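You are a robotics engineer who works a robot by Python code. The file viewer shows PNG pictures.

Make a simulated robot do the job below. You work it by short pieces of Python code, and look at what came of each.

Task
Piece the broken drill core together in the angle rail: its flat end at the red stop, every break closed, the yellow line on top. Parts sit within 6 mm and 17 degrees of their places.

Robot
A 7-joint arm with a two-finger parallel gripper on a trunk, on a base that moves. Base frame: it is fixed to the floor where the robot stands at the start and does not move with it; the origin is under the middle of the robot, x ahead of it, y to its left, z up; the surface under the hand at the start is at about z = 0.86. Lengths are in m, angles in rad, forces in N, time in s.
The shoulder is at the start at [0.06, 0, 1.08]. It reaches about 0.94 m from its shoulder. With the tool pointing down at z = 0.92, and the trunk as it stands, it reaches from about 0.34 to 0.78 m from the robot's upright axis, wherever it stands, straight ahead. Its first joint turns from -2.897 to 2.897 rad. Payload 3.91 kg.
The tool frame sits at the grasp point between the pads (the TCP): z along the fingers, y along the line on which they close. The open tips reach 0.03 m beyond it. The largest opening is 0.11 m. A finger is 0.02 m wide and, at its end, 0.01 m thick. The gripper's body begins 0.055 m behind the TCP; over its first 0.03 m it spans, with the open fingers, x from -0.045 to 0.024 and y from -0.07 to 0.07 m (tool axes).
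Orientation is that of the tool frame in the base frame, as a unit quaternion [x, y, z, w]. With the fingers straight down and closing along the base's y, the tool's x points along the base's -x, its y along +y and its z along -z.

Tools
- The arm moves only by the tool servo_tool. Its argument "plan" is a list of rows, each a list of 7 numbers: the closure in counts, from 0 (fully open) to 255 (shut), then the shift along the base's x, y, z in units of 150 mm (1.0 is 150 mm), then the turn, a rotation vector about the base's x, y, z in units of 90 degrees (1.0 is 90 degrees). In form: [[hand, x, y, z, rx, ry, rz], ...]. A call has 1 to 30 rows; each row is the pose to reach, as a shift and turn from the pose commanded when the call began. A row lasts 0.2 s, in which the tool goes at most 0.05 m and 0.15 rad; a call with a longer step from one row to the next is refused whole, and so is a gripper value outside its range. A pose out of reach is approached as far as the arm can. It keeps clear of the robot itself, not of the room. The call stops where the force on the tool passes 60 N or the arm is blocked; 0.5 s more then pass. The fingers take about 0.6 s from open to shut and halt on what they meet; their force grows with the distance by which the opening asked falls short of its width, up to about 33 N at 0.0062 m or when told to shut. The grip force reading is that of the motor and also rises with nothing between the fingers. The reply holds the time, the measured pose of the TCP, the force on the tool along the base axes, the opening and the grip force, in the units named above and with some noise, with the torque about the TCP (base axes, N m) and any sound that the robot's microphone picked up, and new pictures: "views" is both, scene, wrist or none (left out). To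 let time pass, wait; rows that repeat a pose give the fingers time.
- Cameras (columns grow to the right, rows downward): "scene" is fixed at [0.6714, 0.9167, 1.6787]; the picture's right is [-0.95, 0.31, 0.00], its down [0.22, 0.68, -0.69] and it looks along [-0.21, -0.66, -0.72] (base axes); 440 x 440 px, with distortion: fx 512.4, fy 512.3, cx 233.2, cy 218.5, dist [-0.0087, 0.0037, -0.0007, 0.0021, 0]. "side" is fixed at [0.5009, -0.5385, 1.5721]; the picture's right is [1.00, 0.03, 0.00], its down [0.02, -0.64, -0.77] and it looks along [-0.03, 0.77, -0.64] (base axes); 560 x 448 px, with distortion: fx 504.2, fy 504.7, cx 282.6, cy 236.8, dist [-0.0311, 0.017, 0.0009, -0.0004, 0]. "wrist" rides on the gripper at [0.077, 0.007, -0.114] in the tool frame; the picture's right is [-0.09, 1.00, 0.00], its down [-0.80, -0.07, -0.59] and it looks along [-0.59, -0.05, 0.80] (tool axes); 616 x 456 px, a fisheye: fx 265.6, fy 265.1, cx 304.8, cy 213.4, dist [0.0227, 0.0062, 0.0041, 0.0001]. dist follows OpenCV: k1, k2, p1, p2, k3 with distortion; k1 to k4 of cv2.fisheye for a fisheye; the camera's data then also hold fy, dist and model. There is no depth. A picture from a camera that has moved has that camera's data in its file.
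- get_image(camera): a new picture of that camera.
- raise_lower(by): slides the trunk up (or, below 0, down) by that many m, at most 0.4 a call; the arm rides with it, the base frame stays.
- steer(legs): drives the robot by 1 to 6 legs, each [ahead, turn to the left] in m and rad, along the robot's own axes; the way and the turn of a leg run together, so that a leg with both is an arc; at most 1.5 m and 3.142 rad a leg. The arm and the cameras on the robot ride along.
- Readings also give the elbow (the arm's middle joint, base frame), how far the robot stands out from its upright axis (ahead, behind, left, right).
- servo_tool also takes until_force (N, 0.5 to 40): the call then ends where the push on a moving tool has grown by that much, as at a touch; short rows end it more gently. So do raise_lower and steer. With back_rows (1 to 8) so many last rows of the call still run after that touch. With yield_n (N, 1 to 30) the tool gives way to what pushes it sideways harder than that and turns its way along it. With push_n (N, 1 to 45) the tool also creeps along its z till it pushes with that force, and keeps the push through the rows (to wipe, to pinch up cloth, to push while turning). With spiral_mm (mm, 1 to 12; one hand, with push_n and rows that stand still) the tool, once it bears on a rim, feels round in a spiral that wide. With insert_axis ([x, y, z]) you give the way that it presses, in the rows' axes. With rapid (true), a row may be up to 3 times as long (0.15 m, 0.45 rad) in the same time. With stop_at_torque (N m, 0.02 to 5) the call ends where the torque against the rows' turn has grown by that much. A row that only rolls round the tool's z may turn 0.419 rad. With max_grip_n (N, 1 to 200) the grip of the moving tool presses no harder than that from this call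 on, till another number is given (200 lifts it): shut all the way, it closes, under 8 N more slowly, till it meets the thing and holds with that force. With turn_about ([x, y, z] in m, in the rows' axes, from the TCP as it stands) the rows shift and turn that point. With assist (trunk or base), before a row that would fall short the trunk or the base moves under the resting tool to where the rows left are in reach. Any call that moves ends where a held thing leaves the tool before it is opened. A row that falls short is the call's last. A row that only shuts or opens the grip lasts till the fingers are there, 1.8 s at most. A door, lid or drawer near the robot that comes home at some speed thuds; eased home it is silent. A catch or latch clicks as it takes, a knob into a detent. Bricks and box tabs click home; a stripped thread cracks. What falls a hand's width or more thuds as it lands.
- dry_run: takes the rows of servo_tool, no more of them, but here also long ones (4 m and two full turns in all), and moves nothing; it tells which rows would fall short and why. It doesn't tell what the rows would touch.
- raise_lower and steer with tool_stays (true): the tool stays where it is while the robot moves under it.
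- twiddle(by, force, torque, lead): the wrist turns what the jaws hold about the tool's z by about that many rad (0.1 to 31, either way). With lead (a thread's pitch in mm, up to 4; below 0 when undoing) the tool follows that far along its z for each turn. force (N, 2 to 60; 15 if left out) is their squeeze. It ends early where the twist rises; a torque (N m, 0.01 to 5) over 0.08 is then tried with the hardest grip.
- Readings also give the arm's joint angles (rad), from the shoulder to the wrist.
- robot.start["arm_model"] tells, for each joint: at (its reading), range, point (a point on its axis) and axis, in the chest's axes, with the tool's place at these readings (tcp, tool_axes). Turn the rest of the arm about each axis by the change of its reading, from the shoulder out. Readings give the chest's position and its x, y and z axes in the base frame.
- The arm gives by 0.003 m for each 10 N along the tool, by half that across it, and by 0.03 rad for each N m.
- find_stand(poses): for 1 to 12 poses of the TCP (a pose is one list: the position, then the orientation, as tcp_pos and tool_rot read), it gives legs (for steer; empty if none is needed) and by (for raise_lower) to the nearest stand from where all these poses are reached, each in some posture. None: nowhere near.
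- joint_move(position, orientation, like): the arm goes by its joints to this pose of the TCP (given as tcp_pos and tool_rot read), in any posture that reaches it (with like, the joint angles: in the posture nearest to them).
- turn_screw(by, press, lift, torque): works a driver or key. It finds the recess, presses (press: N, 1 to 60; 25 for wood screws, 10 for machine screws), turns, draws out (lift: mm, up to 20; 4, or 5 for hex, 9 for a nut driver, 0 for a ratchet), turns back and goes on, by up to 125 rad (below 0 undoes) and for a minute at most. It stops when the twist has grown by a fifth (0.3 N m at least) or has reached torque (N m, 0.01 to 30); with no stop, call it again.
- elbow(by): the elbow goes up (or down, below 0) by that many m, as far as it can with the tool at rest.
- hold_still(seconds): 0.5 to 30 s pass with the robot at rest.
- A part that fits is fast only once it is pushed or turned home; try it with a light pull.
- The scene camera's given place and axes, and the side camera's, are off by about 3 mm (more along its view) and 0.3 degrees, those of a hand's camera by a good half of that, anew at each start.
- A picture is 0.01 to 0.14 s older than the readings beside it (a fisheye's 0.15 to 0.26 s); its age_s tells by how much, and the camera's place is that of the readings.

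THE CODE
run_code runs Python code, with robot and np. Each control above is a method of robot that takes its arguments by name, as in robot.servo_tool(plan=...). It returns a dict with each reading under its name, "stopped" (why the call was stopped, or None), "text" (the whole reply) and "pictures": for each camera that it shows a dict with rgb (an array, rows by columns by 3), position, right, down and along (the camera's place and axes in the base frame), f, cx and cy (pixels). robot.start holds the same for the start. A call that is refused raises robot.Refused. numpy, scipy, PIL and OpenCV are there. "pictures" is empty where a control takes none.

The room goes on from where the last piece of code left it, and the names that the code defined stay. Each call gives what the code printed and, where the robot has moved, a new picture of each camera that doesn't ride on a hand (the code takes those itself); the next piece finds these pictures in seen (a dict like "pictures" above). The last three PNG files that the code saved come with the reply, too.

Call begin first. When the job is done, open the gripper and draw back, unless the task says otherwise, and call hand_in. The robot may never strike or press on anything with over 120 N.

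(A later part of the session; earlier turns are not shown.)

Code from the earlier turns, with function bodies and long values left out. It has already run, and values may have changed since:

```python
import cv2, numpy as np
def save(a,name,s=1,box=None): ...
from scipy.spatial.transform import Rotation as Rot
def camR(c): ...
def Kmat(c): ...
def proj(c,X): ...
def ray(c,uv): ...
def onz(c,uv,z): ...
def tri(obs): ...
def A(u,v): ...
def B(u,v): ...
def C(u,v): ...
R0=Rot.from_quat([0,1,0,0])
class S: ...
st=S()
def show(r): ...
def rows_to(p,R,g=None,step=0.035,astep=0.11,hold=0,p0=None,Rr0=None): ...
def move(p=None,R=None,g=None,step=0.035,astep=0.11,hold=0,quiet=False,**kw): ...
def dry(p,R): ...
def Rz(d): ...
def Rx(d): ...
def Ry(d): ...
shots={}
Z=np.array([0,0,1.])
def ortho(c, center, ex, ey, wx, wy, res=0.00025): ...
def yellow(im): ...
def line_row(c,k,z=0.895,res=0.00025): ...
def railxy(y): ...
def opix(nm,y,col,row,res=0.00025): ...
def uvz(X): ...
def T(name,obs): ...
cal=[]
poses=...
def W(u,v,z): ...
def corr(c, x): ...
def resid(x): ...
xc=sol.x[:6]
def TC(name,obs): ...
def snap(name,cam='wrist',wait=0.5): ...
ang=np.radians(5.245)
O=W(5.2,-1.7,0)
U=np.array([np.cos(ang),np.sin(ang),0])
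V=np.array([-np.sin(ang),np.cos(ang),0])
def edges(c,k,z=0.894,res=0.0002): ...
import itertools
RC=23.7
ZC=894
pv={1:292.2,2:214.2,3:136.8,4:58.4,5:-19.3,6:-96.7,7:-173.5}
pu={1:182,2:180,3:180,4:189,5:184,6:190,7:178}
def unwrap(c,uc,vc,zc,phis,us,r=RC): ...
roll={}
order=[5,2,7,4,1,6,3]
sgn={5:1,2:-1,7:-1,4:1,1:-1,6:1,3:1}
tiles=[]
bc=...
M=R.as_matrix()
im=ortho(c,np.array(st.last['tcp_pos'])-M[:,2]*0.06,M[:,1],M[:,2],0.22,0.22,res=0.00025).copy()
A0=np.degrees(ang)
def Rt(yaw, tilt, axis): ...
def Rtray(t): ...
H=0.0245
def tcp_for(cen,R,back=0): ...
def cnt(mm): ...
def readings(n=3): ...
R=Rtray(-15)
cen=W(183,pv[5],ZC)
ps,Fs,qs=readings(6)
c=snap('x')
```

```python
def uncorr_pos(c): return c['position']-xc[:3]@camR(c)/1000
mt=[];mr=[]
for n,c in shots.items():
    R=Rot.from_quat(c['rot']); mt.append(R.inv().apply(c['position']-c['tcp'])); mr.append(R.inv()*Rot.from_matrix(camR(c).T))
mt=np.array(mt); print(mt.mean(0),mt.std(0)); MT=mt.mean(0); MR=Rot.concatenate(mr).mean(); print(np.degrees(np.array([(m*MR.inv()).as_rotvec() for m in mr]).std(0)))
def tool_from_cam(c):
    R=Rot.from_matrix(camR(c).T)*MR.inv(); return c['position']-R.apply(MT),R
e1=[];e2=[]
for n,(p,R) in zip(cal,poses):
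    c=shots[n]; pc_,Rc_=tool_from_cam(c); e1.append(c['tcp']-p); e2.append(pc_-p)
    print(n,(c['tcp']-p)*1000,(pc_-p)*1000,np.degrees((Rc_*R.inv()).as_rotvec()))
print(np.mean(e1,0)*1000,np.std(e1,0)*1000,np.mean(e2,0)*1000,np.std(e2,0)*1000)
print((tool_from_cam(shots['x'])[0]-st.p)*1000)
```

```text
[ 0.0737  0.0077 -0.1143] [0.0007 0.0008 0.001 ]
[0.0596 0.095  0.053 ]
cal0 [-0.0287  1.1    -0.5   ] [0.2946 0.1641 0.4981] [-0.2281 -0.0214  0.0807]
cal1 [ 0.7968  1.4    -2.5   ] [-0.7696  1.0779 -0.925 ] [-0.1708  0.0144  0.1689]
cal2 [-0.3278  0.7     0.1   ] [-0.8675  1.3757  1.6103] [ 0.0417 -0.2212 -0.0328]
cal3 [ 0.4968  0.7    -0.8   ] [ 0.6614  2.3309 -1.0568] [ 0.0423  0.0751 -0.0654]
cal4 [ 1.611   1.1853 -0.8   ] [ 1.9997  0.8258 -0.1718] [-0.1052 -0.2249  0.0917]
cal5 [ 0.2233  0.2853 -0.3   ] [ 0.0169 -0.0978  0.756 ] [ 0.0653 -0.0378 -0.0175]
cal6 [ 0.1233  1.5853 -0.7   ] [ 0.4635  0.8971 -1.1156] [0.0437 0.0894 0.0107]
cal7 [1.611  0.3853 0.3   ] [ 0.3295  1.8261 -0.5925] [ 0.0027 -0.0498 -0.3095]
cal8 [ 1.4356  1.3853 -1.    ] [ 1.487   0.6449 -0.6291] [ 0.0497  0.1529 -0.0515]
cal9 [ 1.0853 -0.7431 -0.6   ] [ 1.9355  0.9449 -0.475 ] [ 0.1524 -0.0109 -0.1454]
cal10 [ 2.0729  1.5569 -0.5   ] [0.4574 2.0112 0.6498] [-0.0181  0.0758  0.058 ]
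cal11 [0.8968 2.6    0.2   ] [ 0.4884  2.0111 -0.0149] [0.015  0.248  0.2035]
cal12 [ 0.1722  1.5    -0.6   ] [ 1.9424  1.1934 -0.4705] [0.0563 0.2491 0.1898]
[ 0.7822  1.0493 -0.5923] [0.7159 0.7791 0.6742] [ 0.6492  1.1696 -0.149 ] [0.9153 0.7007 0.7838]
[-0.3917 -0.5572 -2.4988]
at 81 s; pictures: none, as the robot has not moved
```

```python
def meas():
    c=snap('_m',wait=0.5); p2,R2=tool_from_cam(c)
    return (c['tcp']+p2)/2,Rot.concatenate([R2,Rot.from_quat(c['rot'])]).mean(),c
def sync(gain=0.8):
    # re-label the commanded pose by what is measured
    p,R,c=meas(); e=p-st.p; er=(R*st.R.inv()).as_rotvec()
    st.p=st.p+gain*e; st.R=Rot.from_rotvec(gain*er)*st.R
    return e*1000,np.degrees(er)
print(sync())
R=Rtray(-15); cen=W(183,pv[5],ZC)
move(tcp_for(cen,R,0.012),R,step=0.01,until_force=5)
print(sync())
move(tcp_for(cen,R,0.0),R,step=0.004,until_force=4)
p,Rm,c=meas(); print((p-st.p)*1000); save(c['rgb'],'a.png',2)
```

```text
(array([-0.0996, -0.1183, -2.195 ]), array([ 0.2072,  0.0372, -0.0462]))
t 83.4 tcp [0.6511 0.0379 0.9313] rotdev(deg) [-0.17  0.1   0.09] F [0.1, 0.4, -0.9] T [-0.02, 0.03, 0.01] open 0.0569 ff 0.0 stop None
   q [-0.152, 0.822, -0.276, 1.436, 0.545, 1.016, -0.452] []
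(array([-0.38  ,  1.7623,  1.5723]), array([-0.1886,  0.1977,  0.0433]))
t 85.2 tcp [0.6528 0.0398 0.9172] rotdev(deg) [-0.28 -0.12 -0.06] F [-0.3, 0.3, 0.0] T [0.01, 0.01, -0.01] open 0.0569 ff 0.0 stop None
   q [-0.145, 0.838, -0.265, 1.443, 0.555, 0.99, -0.464] []
[ 1.2639 -0.1385  0.0598]
at 86 s; pictures: scene, side, a.png
```

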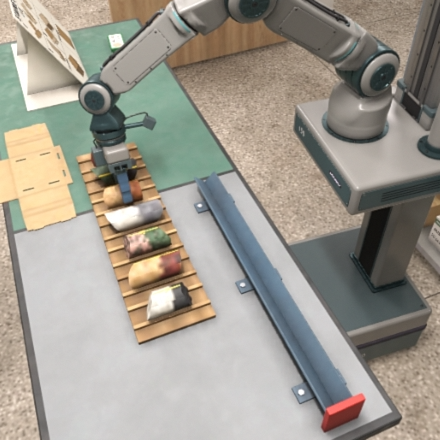

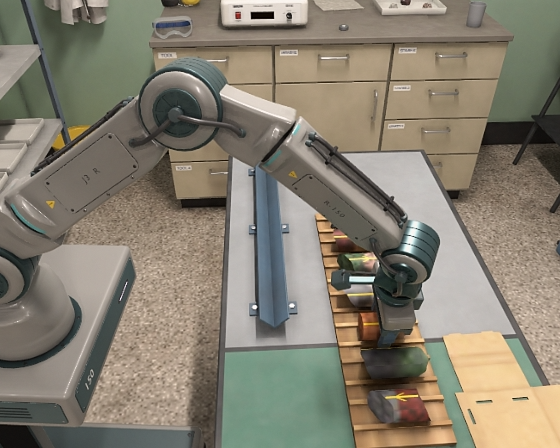

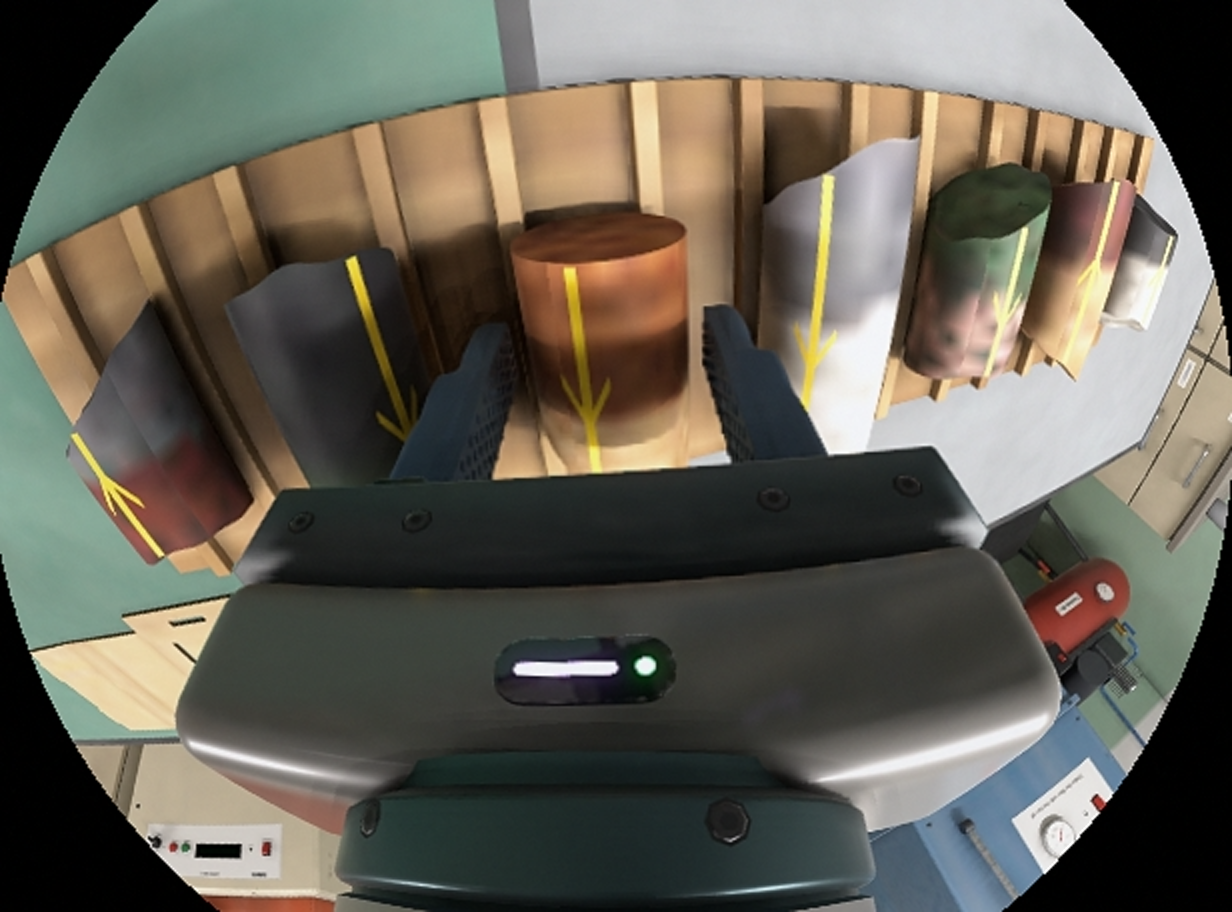

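```python
def grip(g,n=3,**kw):
    r=robot.servo_tool(plan=[[int(g),0,0,0,0,0,0]]*n,**kw); st.g=g; st.last=r; show(r); return r
grip(cnt(50),2)
grip(255,4,max_grip_n=30)
ps,Fs,qs=readings(2); print('F closed',Fs.mean(0),st.T)
c=snap('g1'); 
move(st.p+Z*0.015,step=0.005)
ps,Fs,qs=readings(3); print('F lifted',Fs.mean(0),st.T)
c2=snap('g2'); save(np.vstack([c['rgb'][40:260,150:460],c2['rgb'][40:260,150:460]]),'a.png',3)
```

```text
t 86.5 tcp [0.653  0.0396 0.9173] rotdev(deg) [-0.28 -0.   -0.04] F [0.1, -0.4, -0.1] T [-0.01, -0.02, 0.01] open 0.0499 ff 0.0 stop None
   q [-0.147, 0.84, -0.267, 1.44, 0.553, 0.99, -0.464] []
t 87.7 tcp [0.653  0.0399 0.9174] rotdev(deg) [-0.28 -0.02  0.07] F [-0.6, -0.5, -0.5] T [-0.03, 0.03, -0.01] open 0.0471 ff 33.2 stop None
   q [-0.147, 0.84, -0.265, 1.44, 0.553, 0.991, -0.464] []
F closed [-0.285  0.005  0.595] [-0.02   0.015 -0.01 ]
t 90.4 tcp [0.6532 0.0397 0.9317] rotdev(deg) [-0.28 -0.02  0.07] F [-0.4, -1.1, -4.0] T [-0.04, -0.01, -0.01] open 0.0471 ff 33.5 stop None
   q [-0.148, 0.819, -0.271, 1.436, 0.543, 1.014, -0.452] []
F lifted [ 0.0933 -0.1833 -3.26  ] [-0.03   -0.01    0.0033]
at 92 s; pictures: scene, side, a.png
```

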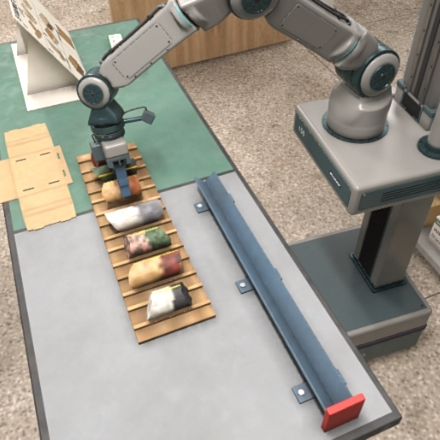

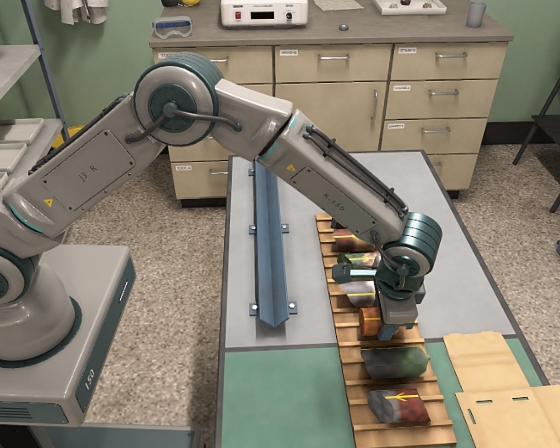

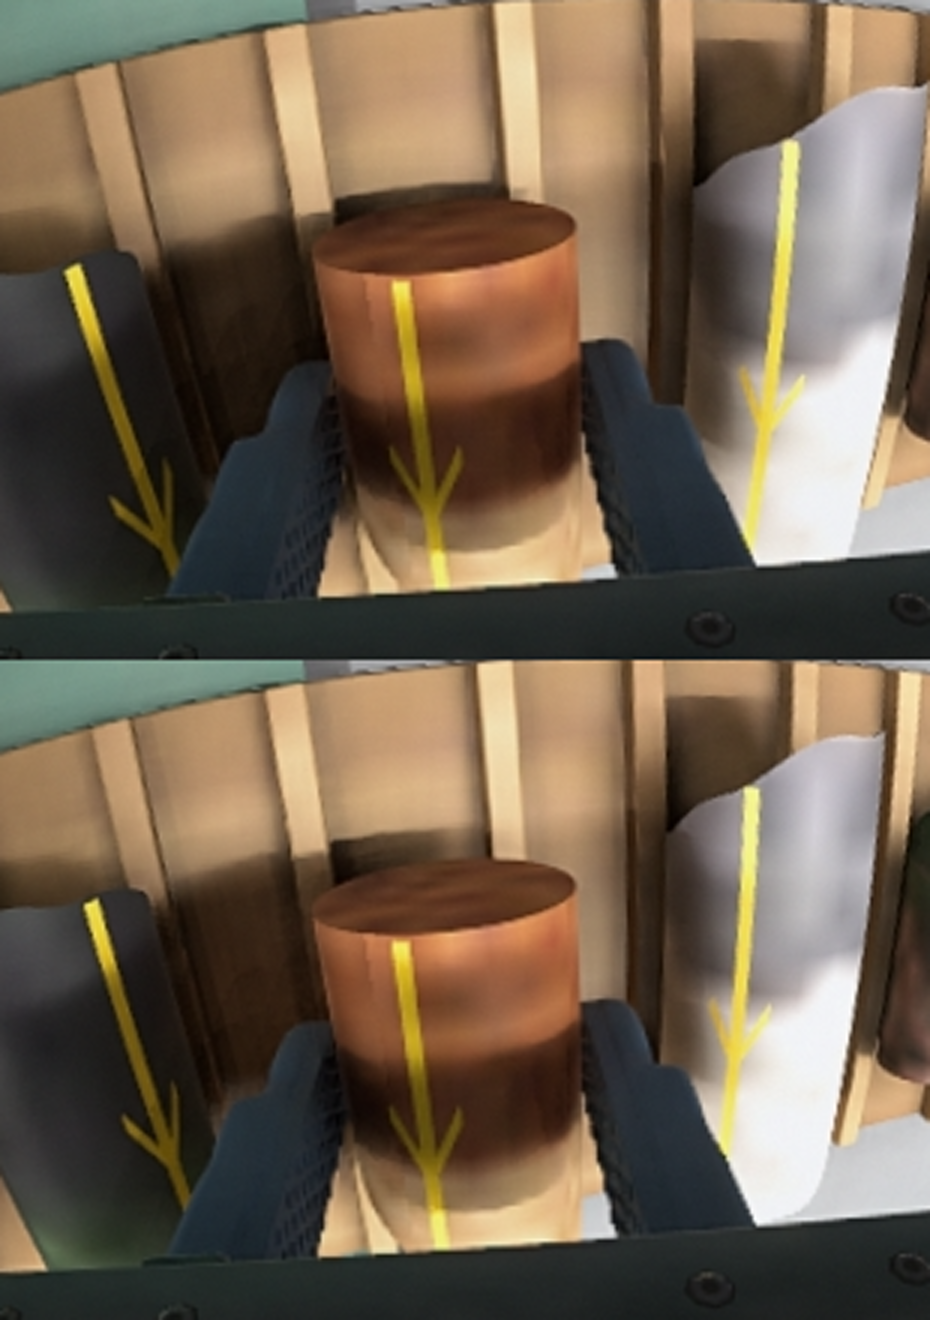

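```python
R=Rtray(14.5)
move(tcp_for(cen+Z*0.015,R),R,astep=0.06)
move(tcp_for(cen+Z*0.004,R),R,step=0.004)
r=move(tcp_for(cen-Z*0.002,R),R,step=0.001,until_force=2.5)
ps,Fs,qs=readings(2); print('F',Fs.mean(0),st.T, (ps.mean(0)-tcp_for(cen,R))*1000)
print(r['text'])
c=snap('g3'); save(c['rgb'][40:260,150:460],'a.png',3)
```

```text
t 94.7 tcp [0.6515 0.0523 0.9342] rotdev(deg) [-0.1  -0.02  0.07] F [-0.9, -0.1, -4.0] T [0.01, -0.02, 0.0] open 0.0471 ff 33.0 stop None
   q [-0.515, 0.871, -0.555, 1.44, 0.201, 0.932, -0.08] []
t 95.9 tcp [0.6528 0.0516 0.922 ] rotdev(deg) [ 0.01 -0.02  0.07] F [-0.8, -0.1, -2.9] T [0.02, -0.02, -0.01] open 0.0471 ff 33.2 stop None
   q [-0.511, 0.885, -0.546, 1.447, 0.206, 0.911, -0.079] []
t 97.7 tcp [0.653  0.0523 0.9176] rotdev(deg) [0. 0. 0.] F [0.6, -1.1, -1.9] T [0.03, 0.01, 0.03] open 0.0471 ff 32.8 stop stopped in row 6: the force on the tool changed by as much as was asked; the commanded pose now lies on the row's line, as far along as the tool got
   q [-0.51, 0.892, -0.545, 1.443, 0.206, 0.906, -0.077] []
F [ 0.335  0.045 -2.265] [-0.005  0.02   0.01 ] [ 2.2343 -0.078  -0.1196]
t: 97.7
tcp_pos: [0.653, 0.0523, 0.9176]
tool_rot: [-0.046, 0.991, -0.126, 0.006]
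wrist_force: [0.6, -1.1, -1.9]
wrist_torque: [0.03, 0.01, 0.03]
opening: 0.0471
finger_force: 32.8
joint angles: [-0.51, 0.892, -0.545, 1.443, 0.206, 0.906, -0.077]
elbow: [0.3448, 0.1367, 1.2926]
joints allow a turn about the tool's z of: [3.665, -3.665]
trunk travel left (down, up): [-0.525, 0.085]
robot x, y, heading: [0.0014, 0.002, 0.002]
stands out: [0.698, 0.25, 0.258, 0.258]
chest position: [0.0006, -0.0003, 1.0802]
chest axes: [[1.0, 0.0, -0.0003], [0.0, 1.0, -0.0001], [0.0003, 0.0001, 1.0]]
stopped in row 6: the force on the tool changed by as much as was asked; the commanded pose now lies on the row's line, as far along as the tool got
at 99 s; pictures: scene, side, a.png
```

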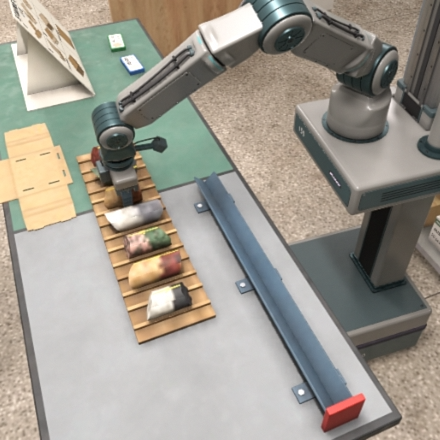

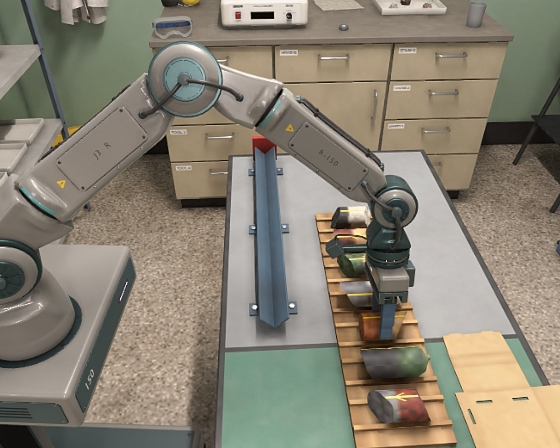

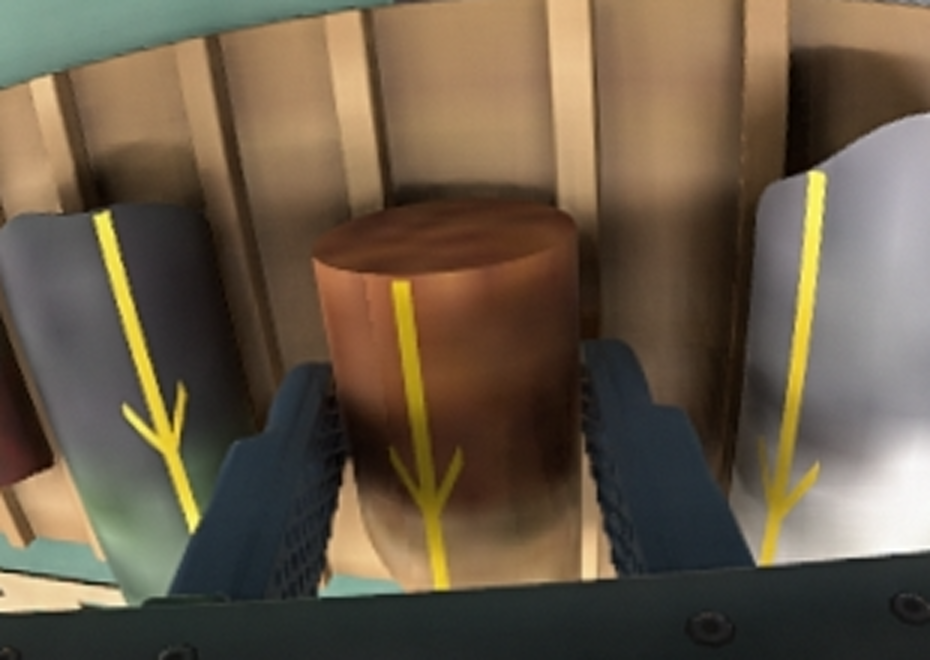

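```python
grip(cnt(57),4)
R=Rtray(0); move(tcp_for(cen,R,0.0),R,astep=0.04,until_force=5)
def toolcam(c):
    d=dict(c); d['position']=MT.copy(); M=MR.as_matrix().T; d['right'],d['down'],d['along']=M; return d
def hand_view(c,h=H):
    return ortho(toolcam(c),np.array([0,0,h]),np.array([0,1.,0]),np.array([-1.,0,0]),0.08,0.14,res=0.0002)
def hand_roll(c,x0=-0.005,x1=0.022,y0=0.0,h=H):
    # angle of the line from the tool's -z toward the tool's +y
    ph=np.arange(-70,70,0.5); xs=np.arange(x0,x1,0.0005)
    pp,xx=np.meshgrid(np.radians(ph),xs,indexing='ij')
    X=np.stack([xx.ravel(),y0+RC/1000*np.sin(pp.ravel()),h-RC/1000*np.cos(pp.ravel())],1)
    uv=proj(toolcam(c),X).astype(np.float32).reshape(pp.shape+(2,))
    im=cv2.remap(c['rgb'],uv[...,0],uv[...,1],cv2.INTER_CUBIC)
    f=im.astype(float); y=(np.minimum(f[...,0],f[...,1]*1.1)-f[...,2])/(f.max(2)+30)*255
    y=y-cv2.GaussianBlur(y,(1,0),sigmaX=0.01,sigmaY=14); pr=np.median(y,axis=1)
    i=pr.argmax(); lo=max(0,i-14); w_=np.clip(pr[lo:i+15]-0.4*pr[i],0,None)
    return round(float((ph[lo:i+15]*w_).sum()/w_.sum()),1),int(pr[i])
def gridv(im):
    im=im.copy()
    for t in (-23.7,0,23.7): cv2.line(im,(int(round((t+40)*5)),0),(int(round((t+40)*5)),700),(0,255,255),1)
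    for t in range(-60,61,10): cv2.line(im,(0,(70-t)*5),(15 if t else 40,(70-t)*5),(255,255,255),1)
    return im
c=snap('g4')
print([hand_roll(shots[n]) for n in ('g1','g2','g3','g4')])
save(np.hstack([gridv(hand_view(shots[n])) for n in ('g2','g4')]),'a.png')
```

```text
t 100.3 tcp [0.6521 0.0523 0.9181] rotdev(deg) [0. 0. 0.] F [0.4, -0.1, -0.6] T [-0.02, 0.01, -0.01] open 0.0571 ff 0.0 stop None
   q [-0.511, 0.892, -0.545, 1.447, 0.206, 0.904, -0.077] []
t 102.1 tcp [0.6507 0.0478 0.9193] rotdev(deg) [ 0.23 -0.1   0.03] F [0.5, -0.4, -0.2] T [0.02, -0.02, -0.01] open 0.0571 ff 0.1 stop None
   q [-0.323, 0.831, -0.382, 1.468, 0.358, 0.911, -0.26] []
[(-14.2, 63), (-14.2, 62), (-14.2, 63), (-0.8, 64)]
at 103 s; pictures: scene, side, a.png
```

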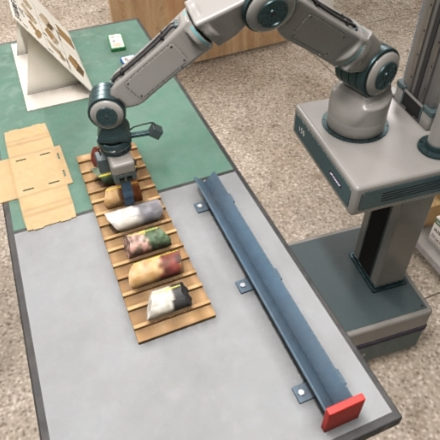

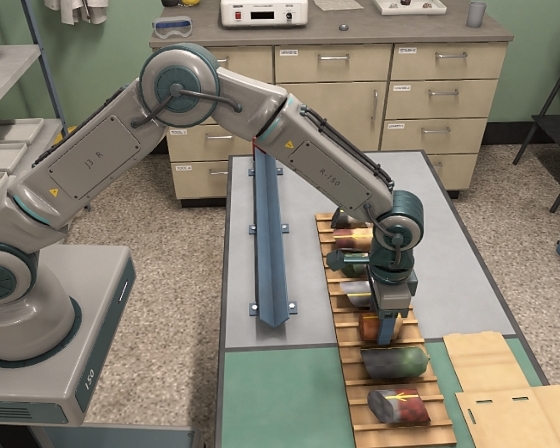

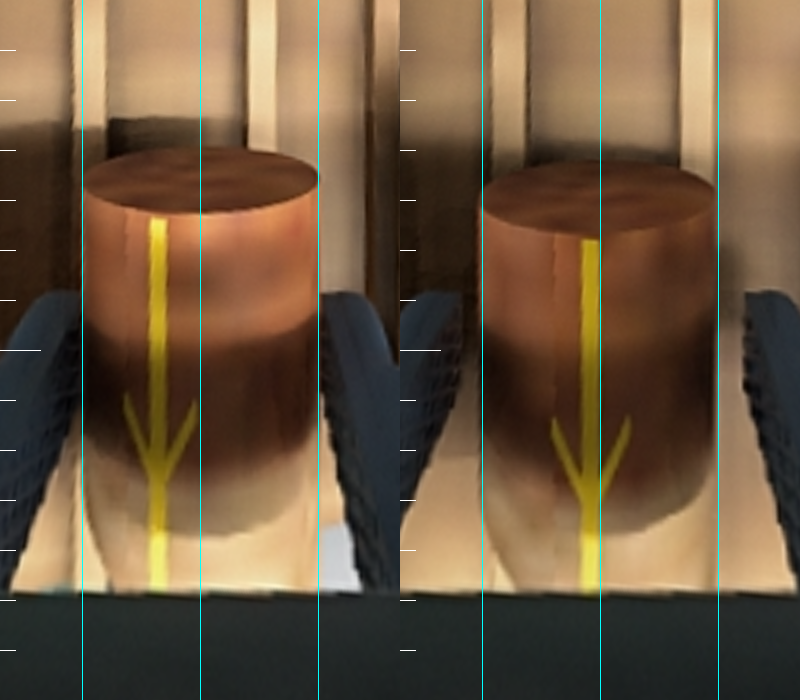

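```python
from scipy.ndimage import map_coordinates
from scipy.optimize import minimize
def rimfit(c,x0):
    g=cv2.GaussianBlur(c['rgb'].astype(np.float32),(0,0),0.6); tc=toolcam(c); th=np.linspace(0,2*np.pi,200,endpoint=False)
    def pts(x): return proj(tc,np.stack([np.full_like(th,x[0]),x[1]+23.8*np.sin(th),x[2]+23.8*np.cos(th)],1)/1000)
    def f(x):
        p=pts(x); t=np.roll(p,-1,0)-np.roll(p,1,0); n=np.c_[t[:,1],-t[:,0]]; n/=np.linalg.norm(n,axis=1)[:,None]
        s=0
        for ch in range(3):
            a=map_coordinates(g[...,ch],(p+0.7*n).T[::-1],order=1); b=map_coordinates(g[...,ch],(p-0.7*n).T[::-1],order=1); s=s+(a-b)**2
        return -np.sqrt(np.sqrt(s)).mean()
    best=min((minimize(f,np.array(x0)+d,method='Nelder-Mead',options=dict(initial_simplex=np.array(x0)+d+np.r_[np.zeros((1,3)),np.eye(3)])) for d in itertools.product((-1,0,1),(0,),(-2,0,2))),key=lambda r:r.fun)
    im=cv2.resize(c['rgb'][90:170,240:360],None,fx=8,fy=8,interpolation=cv2.INTER_CUBIC)
    for p in pts(best.x)[::4]: cv2.circle(im,tuple(np.round((p-[240,90]+.5)*8-.5).astype(int)),1,(0,255,255),-1)
    return best.x,im
o=[rimfit(shots['g2'],(34.7,0,26)),rimfit(shots['g4'],(31.5,0,26))]
for (x,im),n in zip(o,('g2','g4')):
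    p,R=tool_from_cam(shots[n]); print(x,uvz(p+R.apply(x/1000)))
save(np.vstack([i for x,i in o]),'a.png')
```

```text
[34.5532  0.1195 26.8465] [149.6675 -20.4852 907.2684]
[31.3773 -0.5502 26.4803] [150.6473 -19.2246 892.7766]
at 103 s; pictures: a.png
```

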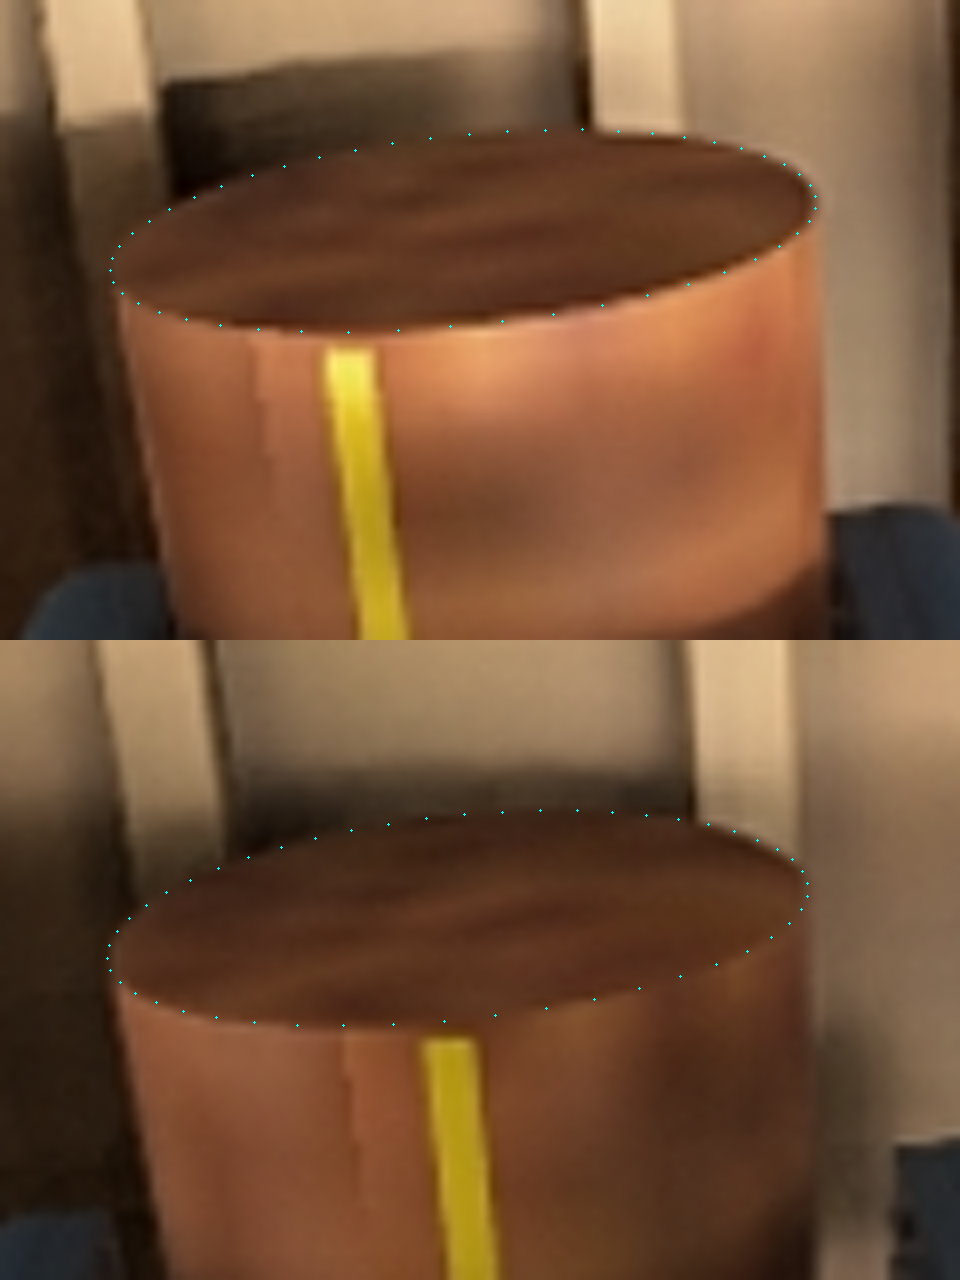

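```python
ZC=892.5; H=0.025; RC=23.8
move(st.p-Z*0.0012,step=0.002)
grip(cnt(50),2); grip(255,4,max_grip_n=30)
move(st.p+Z*0.02,step=0.005,quiet=True); move(st.p+Z*0.06,step=0.02)
c=snap('h5'); print(hand_roll(c),rimfit(c,(31.5,0,25))[0])
def Rrail(s,t=0): return Rt(-90*s,t,V)   # s=+1: arrow was toward +U ; t>0: hand leans toward +U
move(W(60,300,1010),Rt(-45,0,V),step=0.03,quiet=True)
move(W(0,545,990),Rrail(1),step=0.03)
move(W(0,545,955),step=0.01,until_force=4)
c=snap('h5b'); print(hand_roll(c),rimfit(c,(31.5,0,25))[0]); save(c['rgb'],'a.png',2)
```

```text
t 103.2 tcp [0.6507 0.046  0.9184] rotdev(deg) [ 0.12 -0.11  0.03] F [0.6, -0.7, 0.0] T [-0.01, 0.01, 0.01] open 0.0571 ff 0.2 stop None
   q [-0.321, 0.833, -0.382, 1.47, 0.358, 0.908, -0.262] []
t 103.9 tcp [0.6508 0.0461 0.9183] rotdev(deg) [ 0.12 -0.11  0.03] F [-0.5, -0.2, 1.0] T [-0.02, -0.02, -0.01] open 0.05 ff 0.0 stop None
   q [-0.321, 0.833, -0.382, 1.468, 0.358, 0.908, -0.262] []
t 105.1 tcp [0.6508 0.0463 0.9182] rotdev(deg) [ 0.12 -0.11  0.03] F [0.3, 0.0, 0.2] T [0.0, -0.01, -0.02] open 0.0472 ff 32.6 stop None
   q [-0.321, 0.833, -0.382, 1.468, 0.358, 0.908, -0.262] []
t 107.2 tcp [0.651  0.045  0.9463] rotdev(deg) [0. 0. 0.] F [1.7, 1.3, 1.7] T [0.01, -0.04, 0.0] open 0.0002 ff 17.9 stop stopped in row 5: the held thing left the tool; the commanded pose is now the measured one
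   q [-0.325, 0.794, -0.393, 1.45, 0.34, 0.962, -0.248] []
t 108.2 tcp [0.6491 0.0452 1.004 ] rotdev(deg) [0. 0. 0.] F [-0.6, -0.6, 0.2] T [0.02, 0.02, 0.0] open 0.0002 ff 17.4 stop None
   q [-0.333, 0.714, -0.408, 1.412, 0.304, 1.072, -0.222] []
(30.3, 13) [29.9215 -4.4231 36.5045]
t 114.1 tcp [0.4164 0.5937 0.9885] rotdev(deg) [-0.15 -0.17 -0.3 ] F [0.2, -0.2, -0.1] T [0.01, -0.02, 0.03] open 0.0002 ff 17.3 stop None
   q [-1.26, 1.091, -0.642, 0.801, 0.567, 1.381, 2.292] []
t 116.0 tcp [0.4175 0.594  0.9543] rotdev(deg) [ 0.   -0.    0.02] F [0.7, -0.2, 1.4] T [-0.01, 0.02, 0.02] open 0.0002 ff 16.8 stop None
   q [-1.264, 1.119, -0.627, 0.845, 0.574, 1.312, 2.276] []
(-47.3, 10) [31.8222 -0.7254 13.9034]
at 117 s; pictures: scene, side, a.png
```

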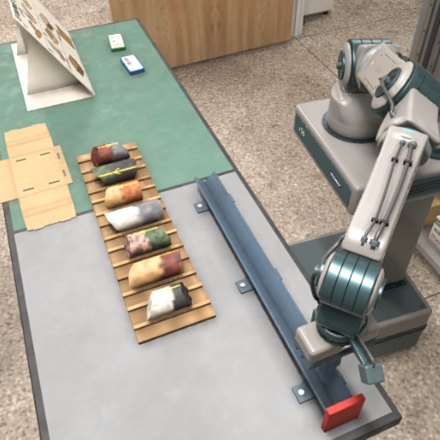

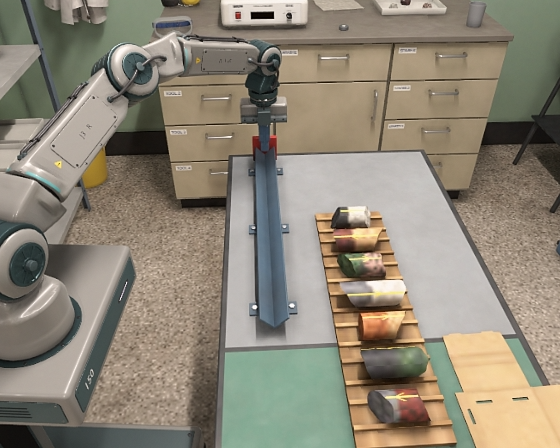

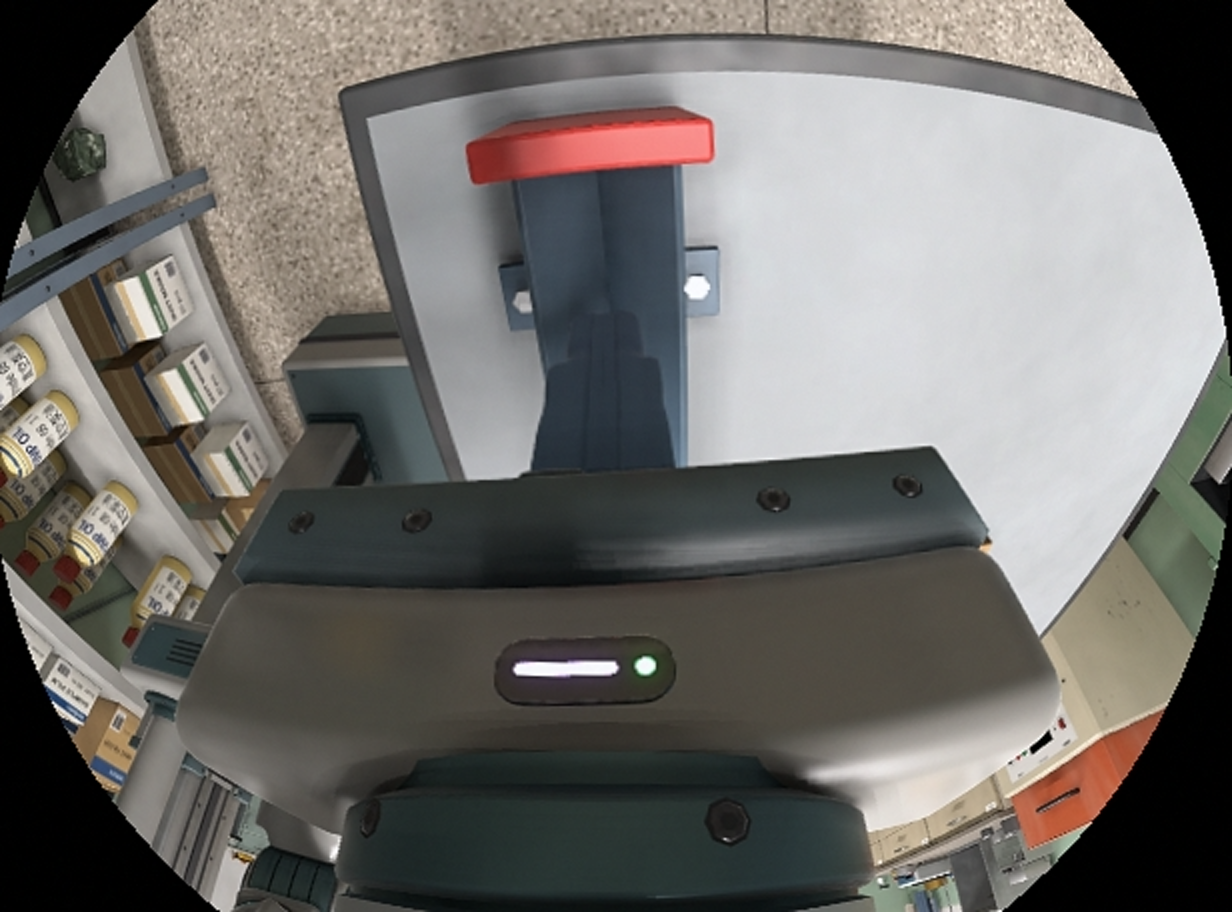

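```python
class Abort(Exception): pass
def go(*a,**kw):
    r=move(*a,**kw)
    if r['stopped']: raise Abort(r['stopped'])
    return r
save(shots['h5']['rgb'],'a.png',2)
grip(cnt(45),4)
for i in range(2):
    go(W(0,545,938),step=0.004,until_force=3,quiet=True)
    r=move(W(0,545,924),step=0.001,until_force=3)
    p,Rm,c=meas(); ps,Fs,qs=readings(2); print('touch',uvz(p),Fs.mean(0),st.T)
go(W(0,545,1000),step=0.02)
```

```text
t 117.9 tcp [0.4172 0.5937 0.9541] rotdev(deg) [ 0.   -0.    0.02] F [-0.4, 0.5, 0.2] T [0.01, -0.01, 0.0] open 0.0453 ff 0.0 stop None
   q [-1.265, 1.119, -0.627, 0.848, 0.574, 1.311, 2.274] []
t 121.1 tcp [0.4174 0.5927 0.9339] rotdev(deg) [0. 0. 0.] F [0.0, -0.5, 0.7] T [-0.01, 0.06, 0.01] open 0.0453 ff 0.0 stop stopped in row 6: the force on the tool changed by as much as was asked; the commanded pose now lies on the row's line, as far along as the tool got
   q [-1.274, 1.147, -0.649, 0.86, 0.609, 1.285, 2.258] []
touch [  0.2275 546.5078 934.4647] [ 0.13 -0.34  0.51] [0.    0.015 0.005]
t 125.3 tcp [0.4177 0.591  0.9349] rotdev(deg) [0. 0. 0.] F [0.0, -0.7, 0.6] T [0.01, -0.01, -0.01] open 0.0448 ff 0.1 stop stopped in row 7: the force on the tool changed by as much as was asked; the commanded pose now lies on the row's line, as far along as the tool got
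   q [-1.276, 1.141, -0.648, 0.873, 0.607, 1.279, 2.255] []
touch [ -0.3761 544.6692 934.1876] [-0.015  0.92   0.835] [ 0.055  0.005 -0.05 ]
t 128.0 tcp [0.4175 0.5934 0.9999] rotdev(deg) [-0.    0.    0.16] F [-0.6, -0.6, 0.4] T [0.01, 0.0, -0.02] open 0.0451 ff 0.1 stop None
   q [-1.26, 1.08, -0.656, 0.791, 0.576, 1.403, 2.286] []
at 128 s; pictures: scene, side, a.png
```

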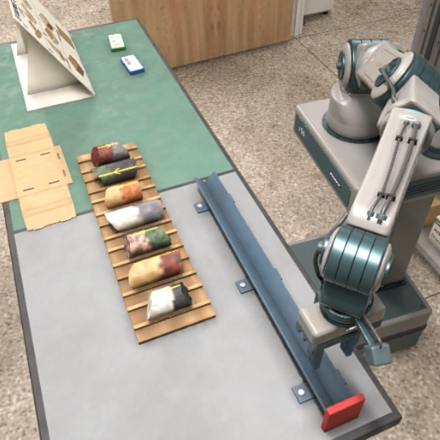

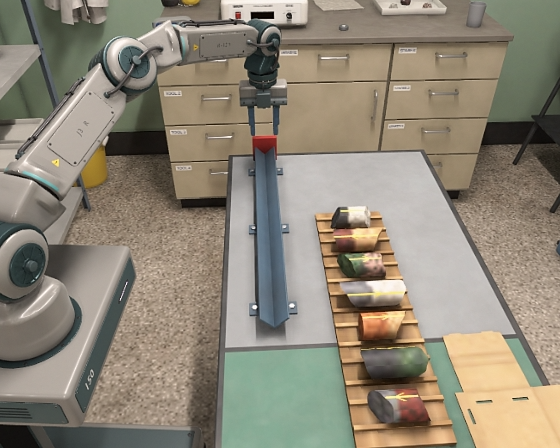

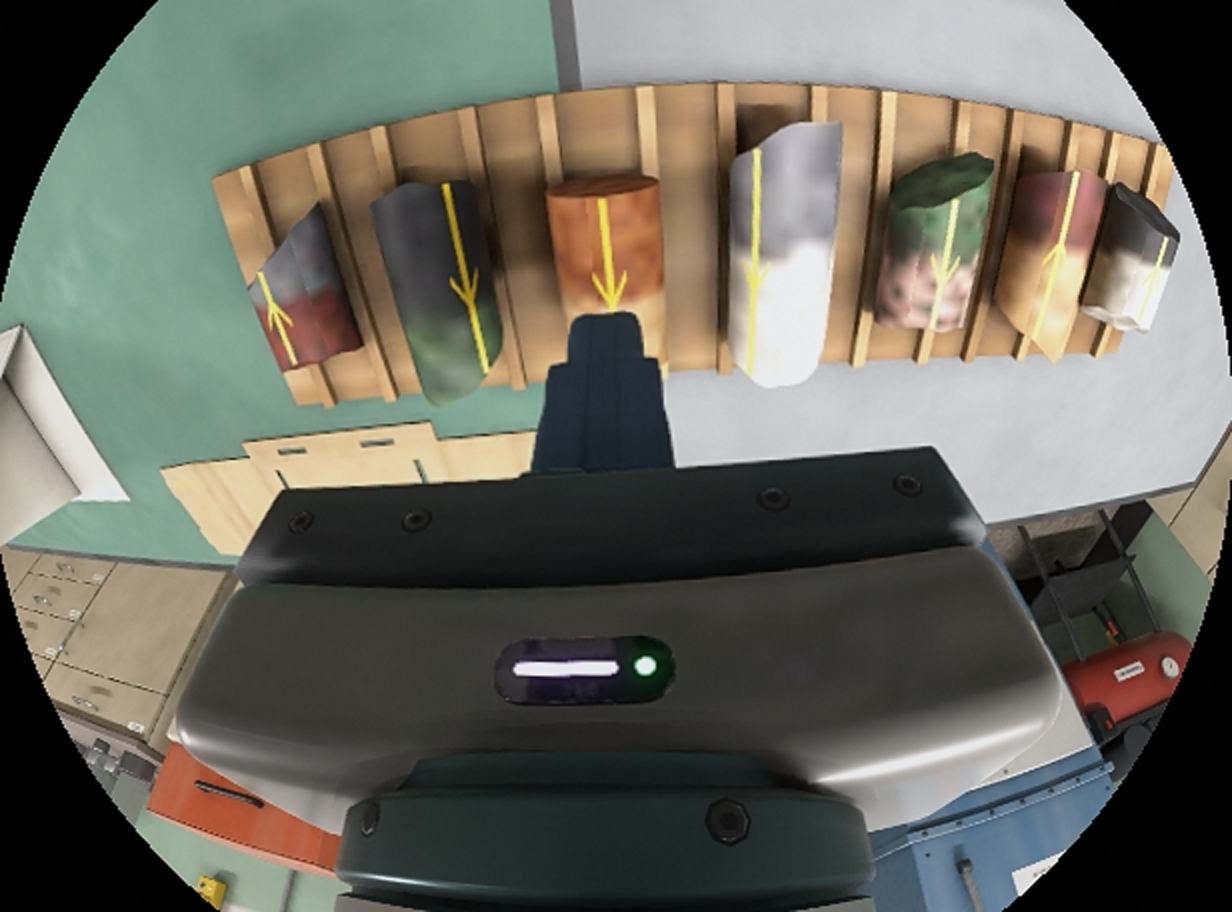

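```python
go(W(60,300,1010),Rt(-45,0,V),step=0.03,quiet=True)
go(W(183,pv[5],990),Rtray(0),g=255,step=0.03)
for i in range(2):
    go(W(180,pv[5],955 if i==0 else 951),step=0.004,until_force=3,quiet=True)
    r=move(W(180,pv[5],938),step=0.001,until_force=2.5)
    p,Rm,c=meas(); ps,Fs,qs=readings(2); print('touch',uvz(p),Fs.mean(0),st.T)
go(W(183,pv[5],965),step=0.01)
grip(cnt(57),4)
c=snap('x'); save(c['rgb'][60:260,180:440],'a.png',4)
```

```text
t 133.2 tcp [0.6512 0.0457 0.9895] rotdev(deg) [-0.01  0.23  0.14] F [-0.2, -0.1, -0.1] T [0.02, -0.02, 0.0] open 0.0001 ff 24.3 stop None
   q [-0.323, 0.74, -0.394, 1.408, 0.3, 1.056, -0.223] []
t 138.1 tcp [0.648  0.0462 0.9471] rotdev(deg) [0. 0. 0.] F [-0.3, -0.3, 0.1] T [0.01, 0.0, -0.05] open 0.0001 ff 24.4 stop stopped in row 11: the force on the tool changed by as much as was asked; the commanded pose now lies on the row's line, as far along as the tool got
   q [-0.318, 0.784, -0.372, 1.461, 0.316, 0.958, -0.232] []
touch [179.9373 -19.1476 947.0035] [-0.27  -0.245  0.52 ] [ 0.005 -0.01  -0.015]
t 142.2 tcp [0.6501 0.0454 0.9469] rotdev(deg) [0. 0. 0.] F [0.0, -0.2, 0.8] T [0.04, -0.02, 0.0] open 0.0001 ff 24.5 stop stopped in row 7: the force on the tool changed by as much as was asked; the commanded pose now lies on the row's line, as far along as the tool got
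   q [-0.314, 0.785, -0.37, 1.457, 0.314, 0.96, -0.232] []
touch [181.1023 -19.9492 947.0259] [-0.22   0.085  0.545] [ 0.015 -0.015 -0.01 ]
t 144.5 tcp [0.6495 0.0453 0.9646] rotdev(deg) [0. 0. 0.] F [-0.7, 0.6, 0.4] T [-0.01, 0.01, -0.03] open 0.0001 ff 24.6 stop None
   q [-0.316, 0.764, -0.375, 1.44, 0.305, 0.997, -0.223] []
t 145.9 tcp [0.6488 0.0466 0.9633] rotdev(deg) [0. 0. 0.] F [-0.4, -0.2, -0.4] T [0.0, -0.02, -0.01] open 0.0569 ff 0.0 stop None
   q [-0.316, 0.763, -0.375, 1.443, 0.304, 0.995, -0.223] []
at 146 s; pictures: scene, side, a.png
```

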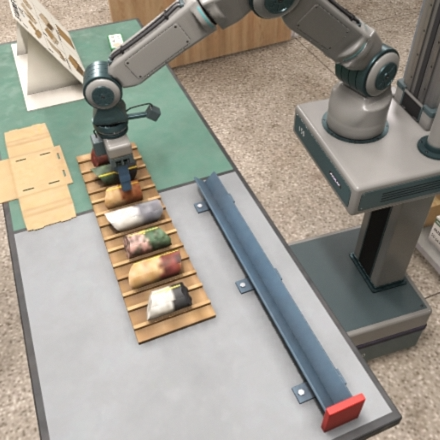

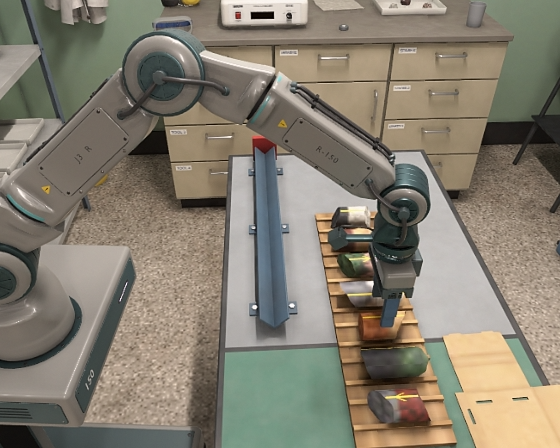

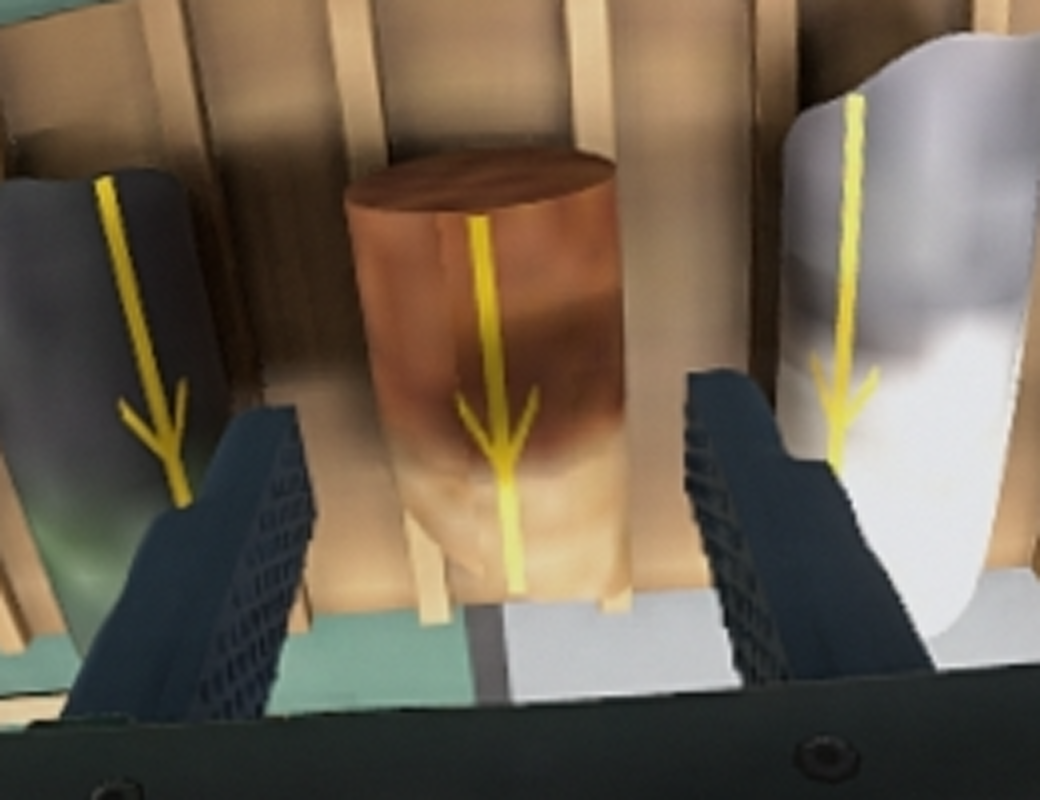

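```python
ZC=893.2; H=0.022
cen=W(183,pv[5],ZC); R=Rtray(0)
go(tcp_for(cen,R,0.008),R,step=0.008,until_force=4,quiet=True)
go(tcp_for(cen,R),R,step=0.004,until_force=4)
p,Rm,c=meas(); print('at',uvz(p),rimfit(c,(32,0,23))[0])
grip(cnt(50),2); grip(255,4,max_grip_n=22)
c=snap('a'); print(rimfit(c,(32,0,23))[0],hand_roll(c,h=H))
go(st.p+Z*0.004,step=0.002)
for i in range(3):
    ps,Fs,qs=readings(2); c=snap('a',wait=1.5); print(Fs.mean(0),st.T,st.last['opening'],rimfit(c,(32,0,23))[0],hand_roll(c,h=H))
save(c['rgb'][60:260,180:440],'a.png',4)
```

```text
t 149.8 tcp [0.6502 0.0476 0.9144] rotdev(deg) [-0.01  0.11  0.03] F [-0.7, 0.0, -0.8] T [-0.05, 0.03, 0.0] open 0.0569 ff 0.0 stop None
   q [-0.3, 0.833, -0.347, 1.468, 0.325, 0.901, -0.237] []
at [181.3485 -18.3194 915.0897] [31.4608 -0.1902 21.7687]
t 150.8 tcp [0.6502 0.0477 0.9144] rotdev(deg) [-0.01  0.11  0.03] F [0.5, -0.4, -0.2] T [-0.03, 0.0, -0.01] open 0.0499 ff 0.2 stop None
   q [-0.302, 0.833, -0.347, 1.468, 0.323, 0.901, -0.236] []
t 152.0 tcp [0.6501 0.0478 0.9143] rotdev(deg) [-0.12  0.22  0.03] F [-0.6, -1.0, -0.1] T [-0.02, 0.1, 0.03] open 0.0472 ff 20.9 stop None
   q [-0.302, 0.833, -0.347, 1.468, 0.323, 0.901, -0.234] []
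[31.5246 -0.057  21.8893] (0.2, 65)
t 153.4 tcp [0.6493 0.0478 0.9177] rotdev(deg) [-0.12  0.11  0.03] F [-0.6, -0.2, -3.7] T [0.0, 0.03, 0.01] open 0.0477 ff 21.0 stop None
   q [-0.304, 0.826, -0.349, 1.47, 0.319, 0.904, -0.232] []
[-0.03   0.365 -3.26 ] [0.015 0.015 0.015] 0.0477 [31.4126  0.0283 22.1234] (0.2, 65)
[ 0.21   0.125 -3.28 ] [0.   0.   0.02] 0.0477 [31.4218  0.0329 22.1164] (0.2, 65)
[-0.135 -0.14  -3.1  ] [ 0.005 -0.01  -0.005] 0.0474 [31.4054  0.0386 22.1666] (0.2, 65)
at 161 s; pictures: scene, side, a.png
```

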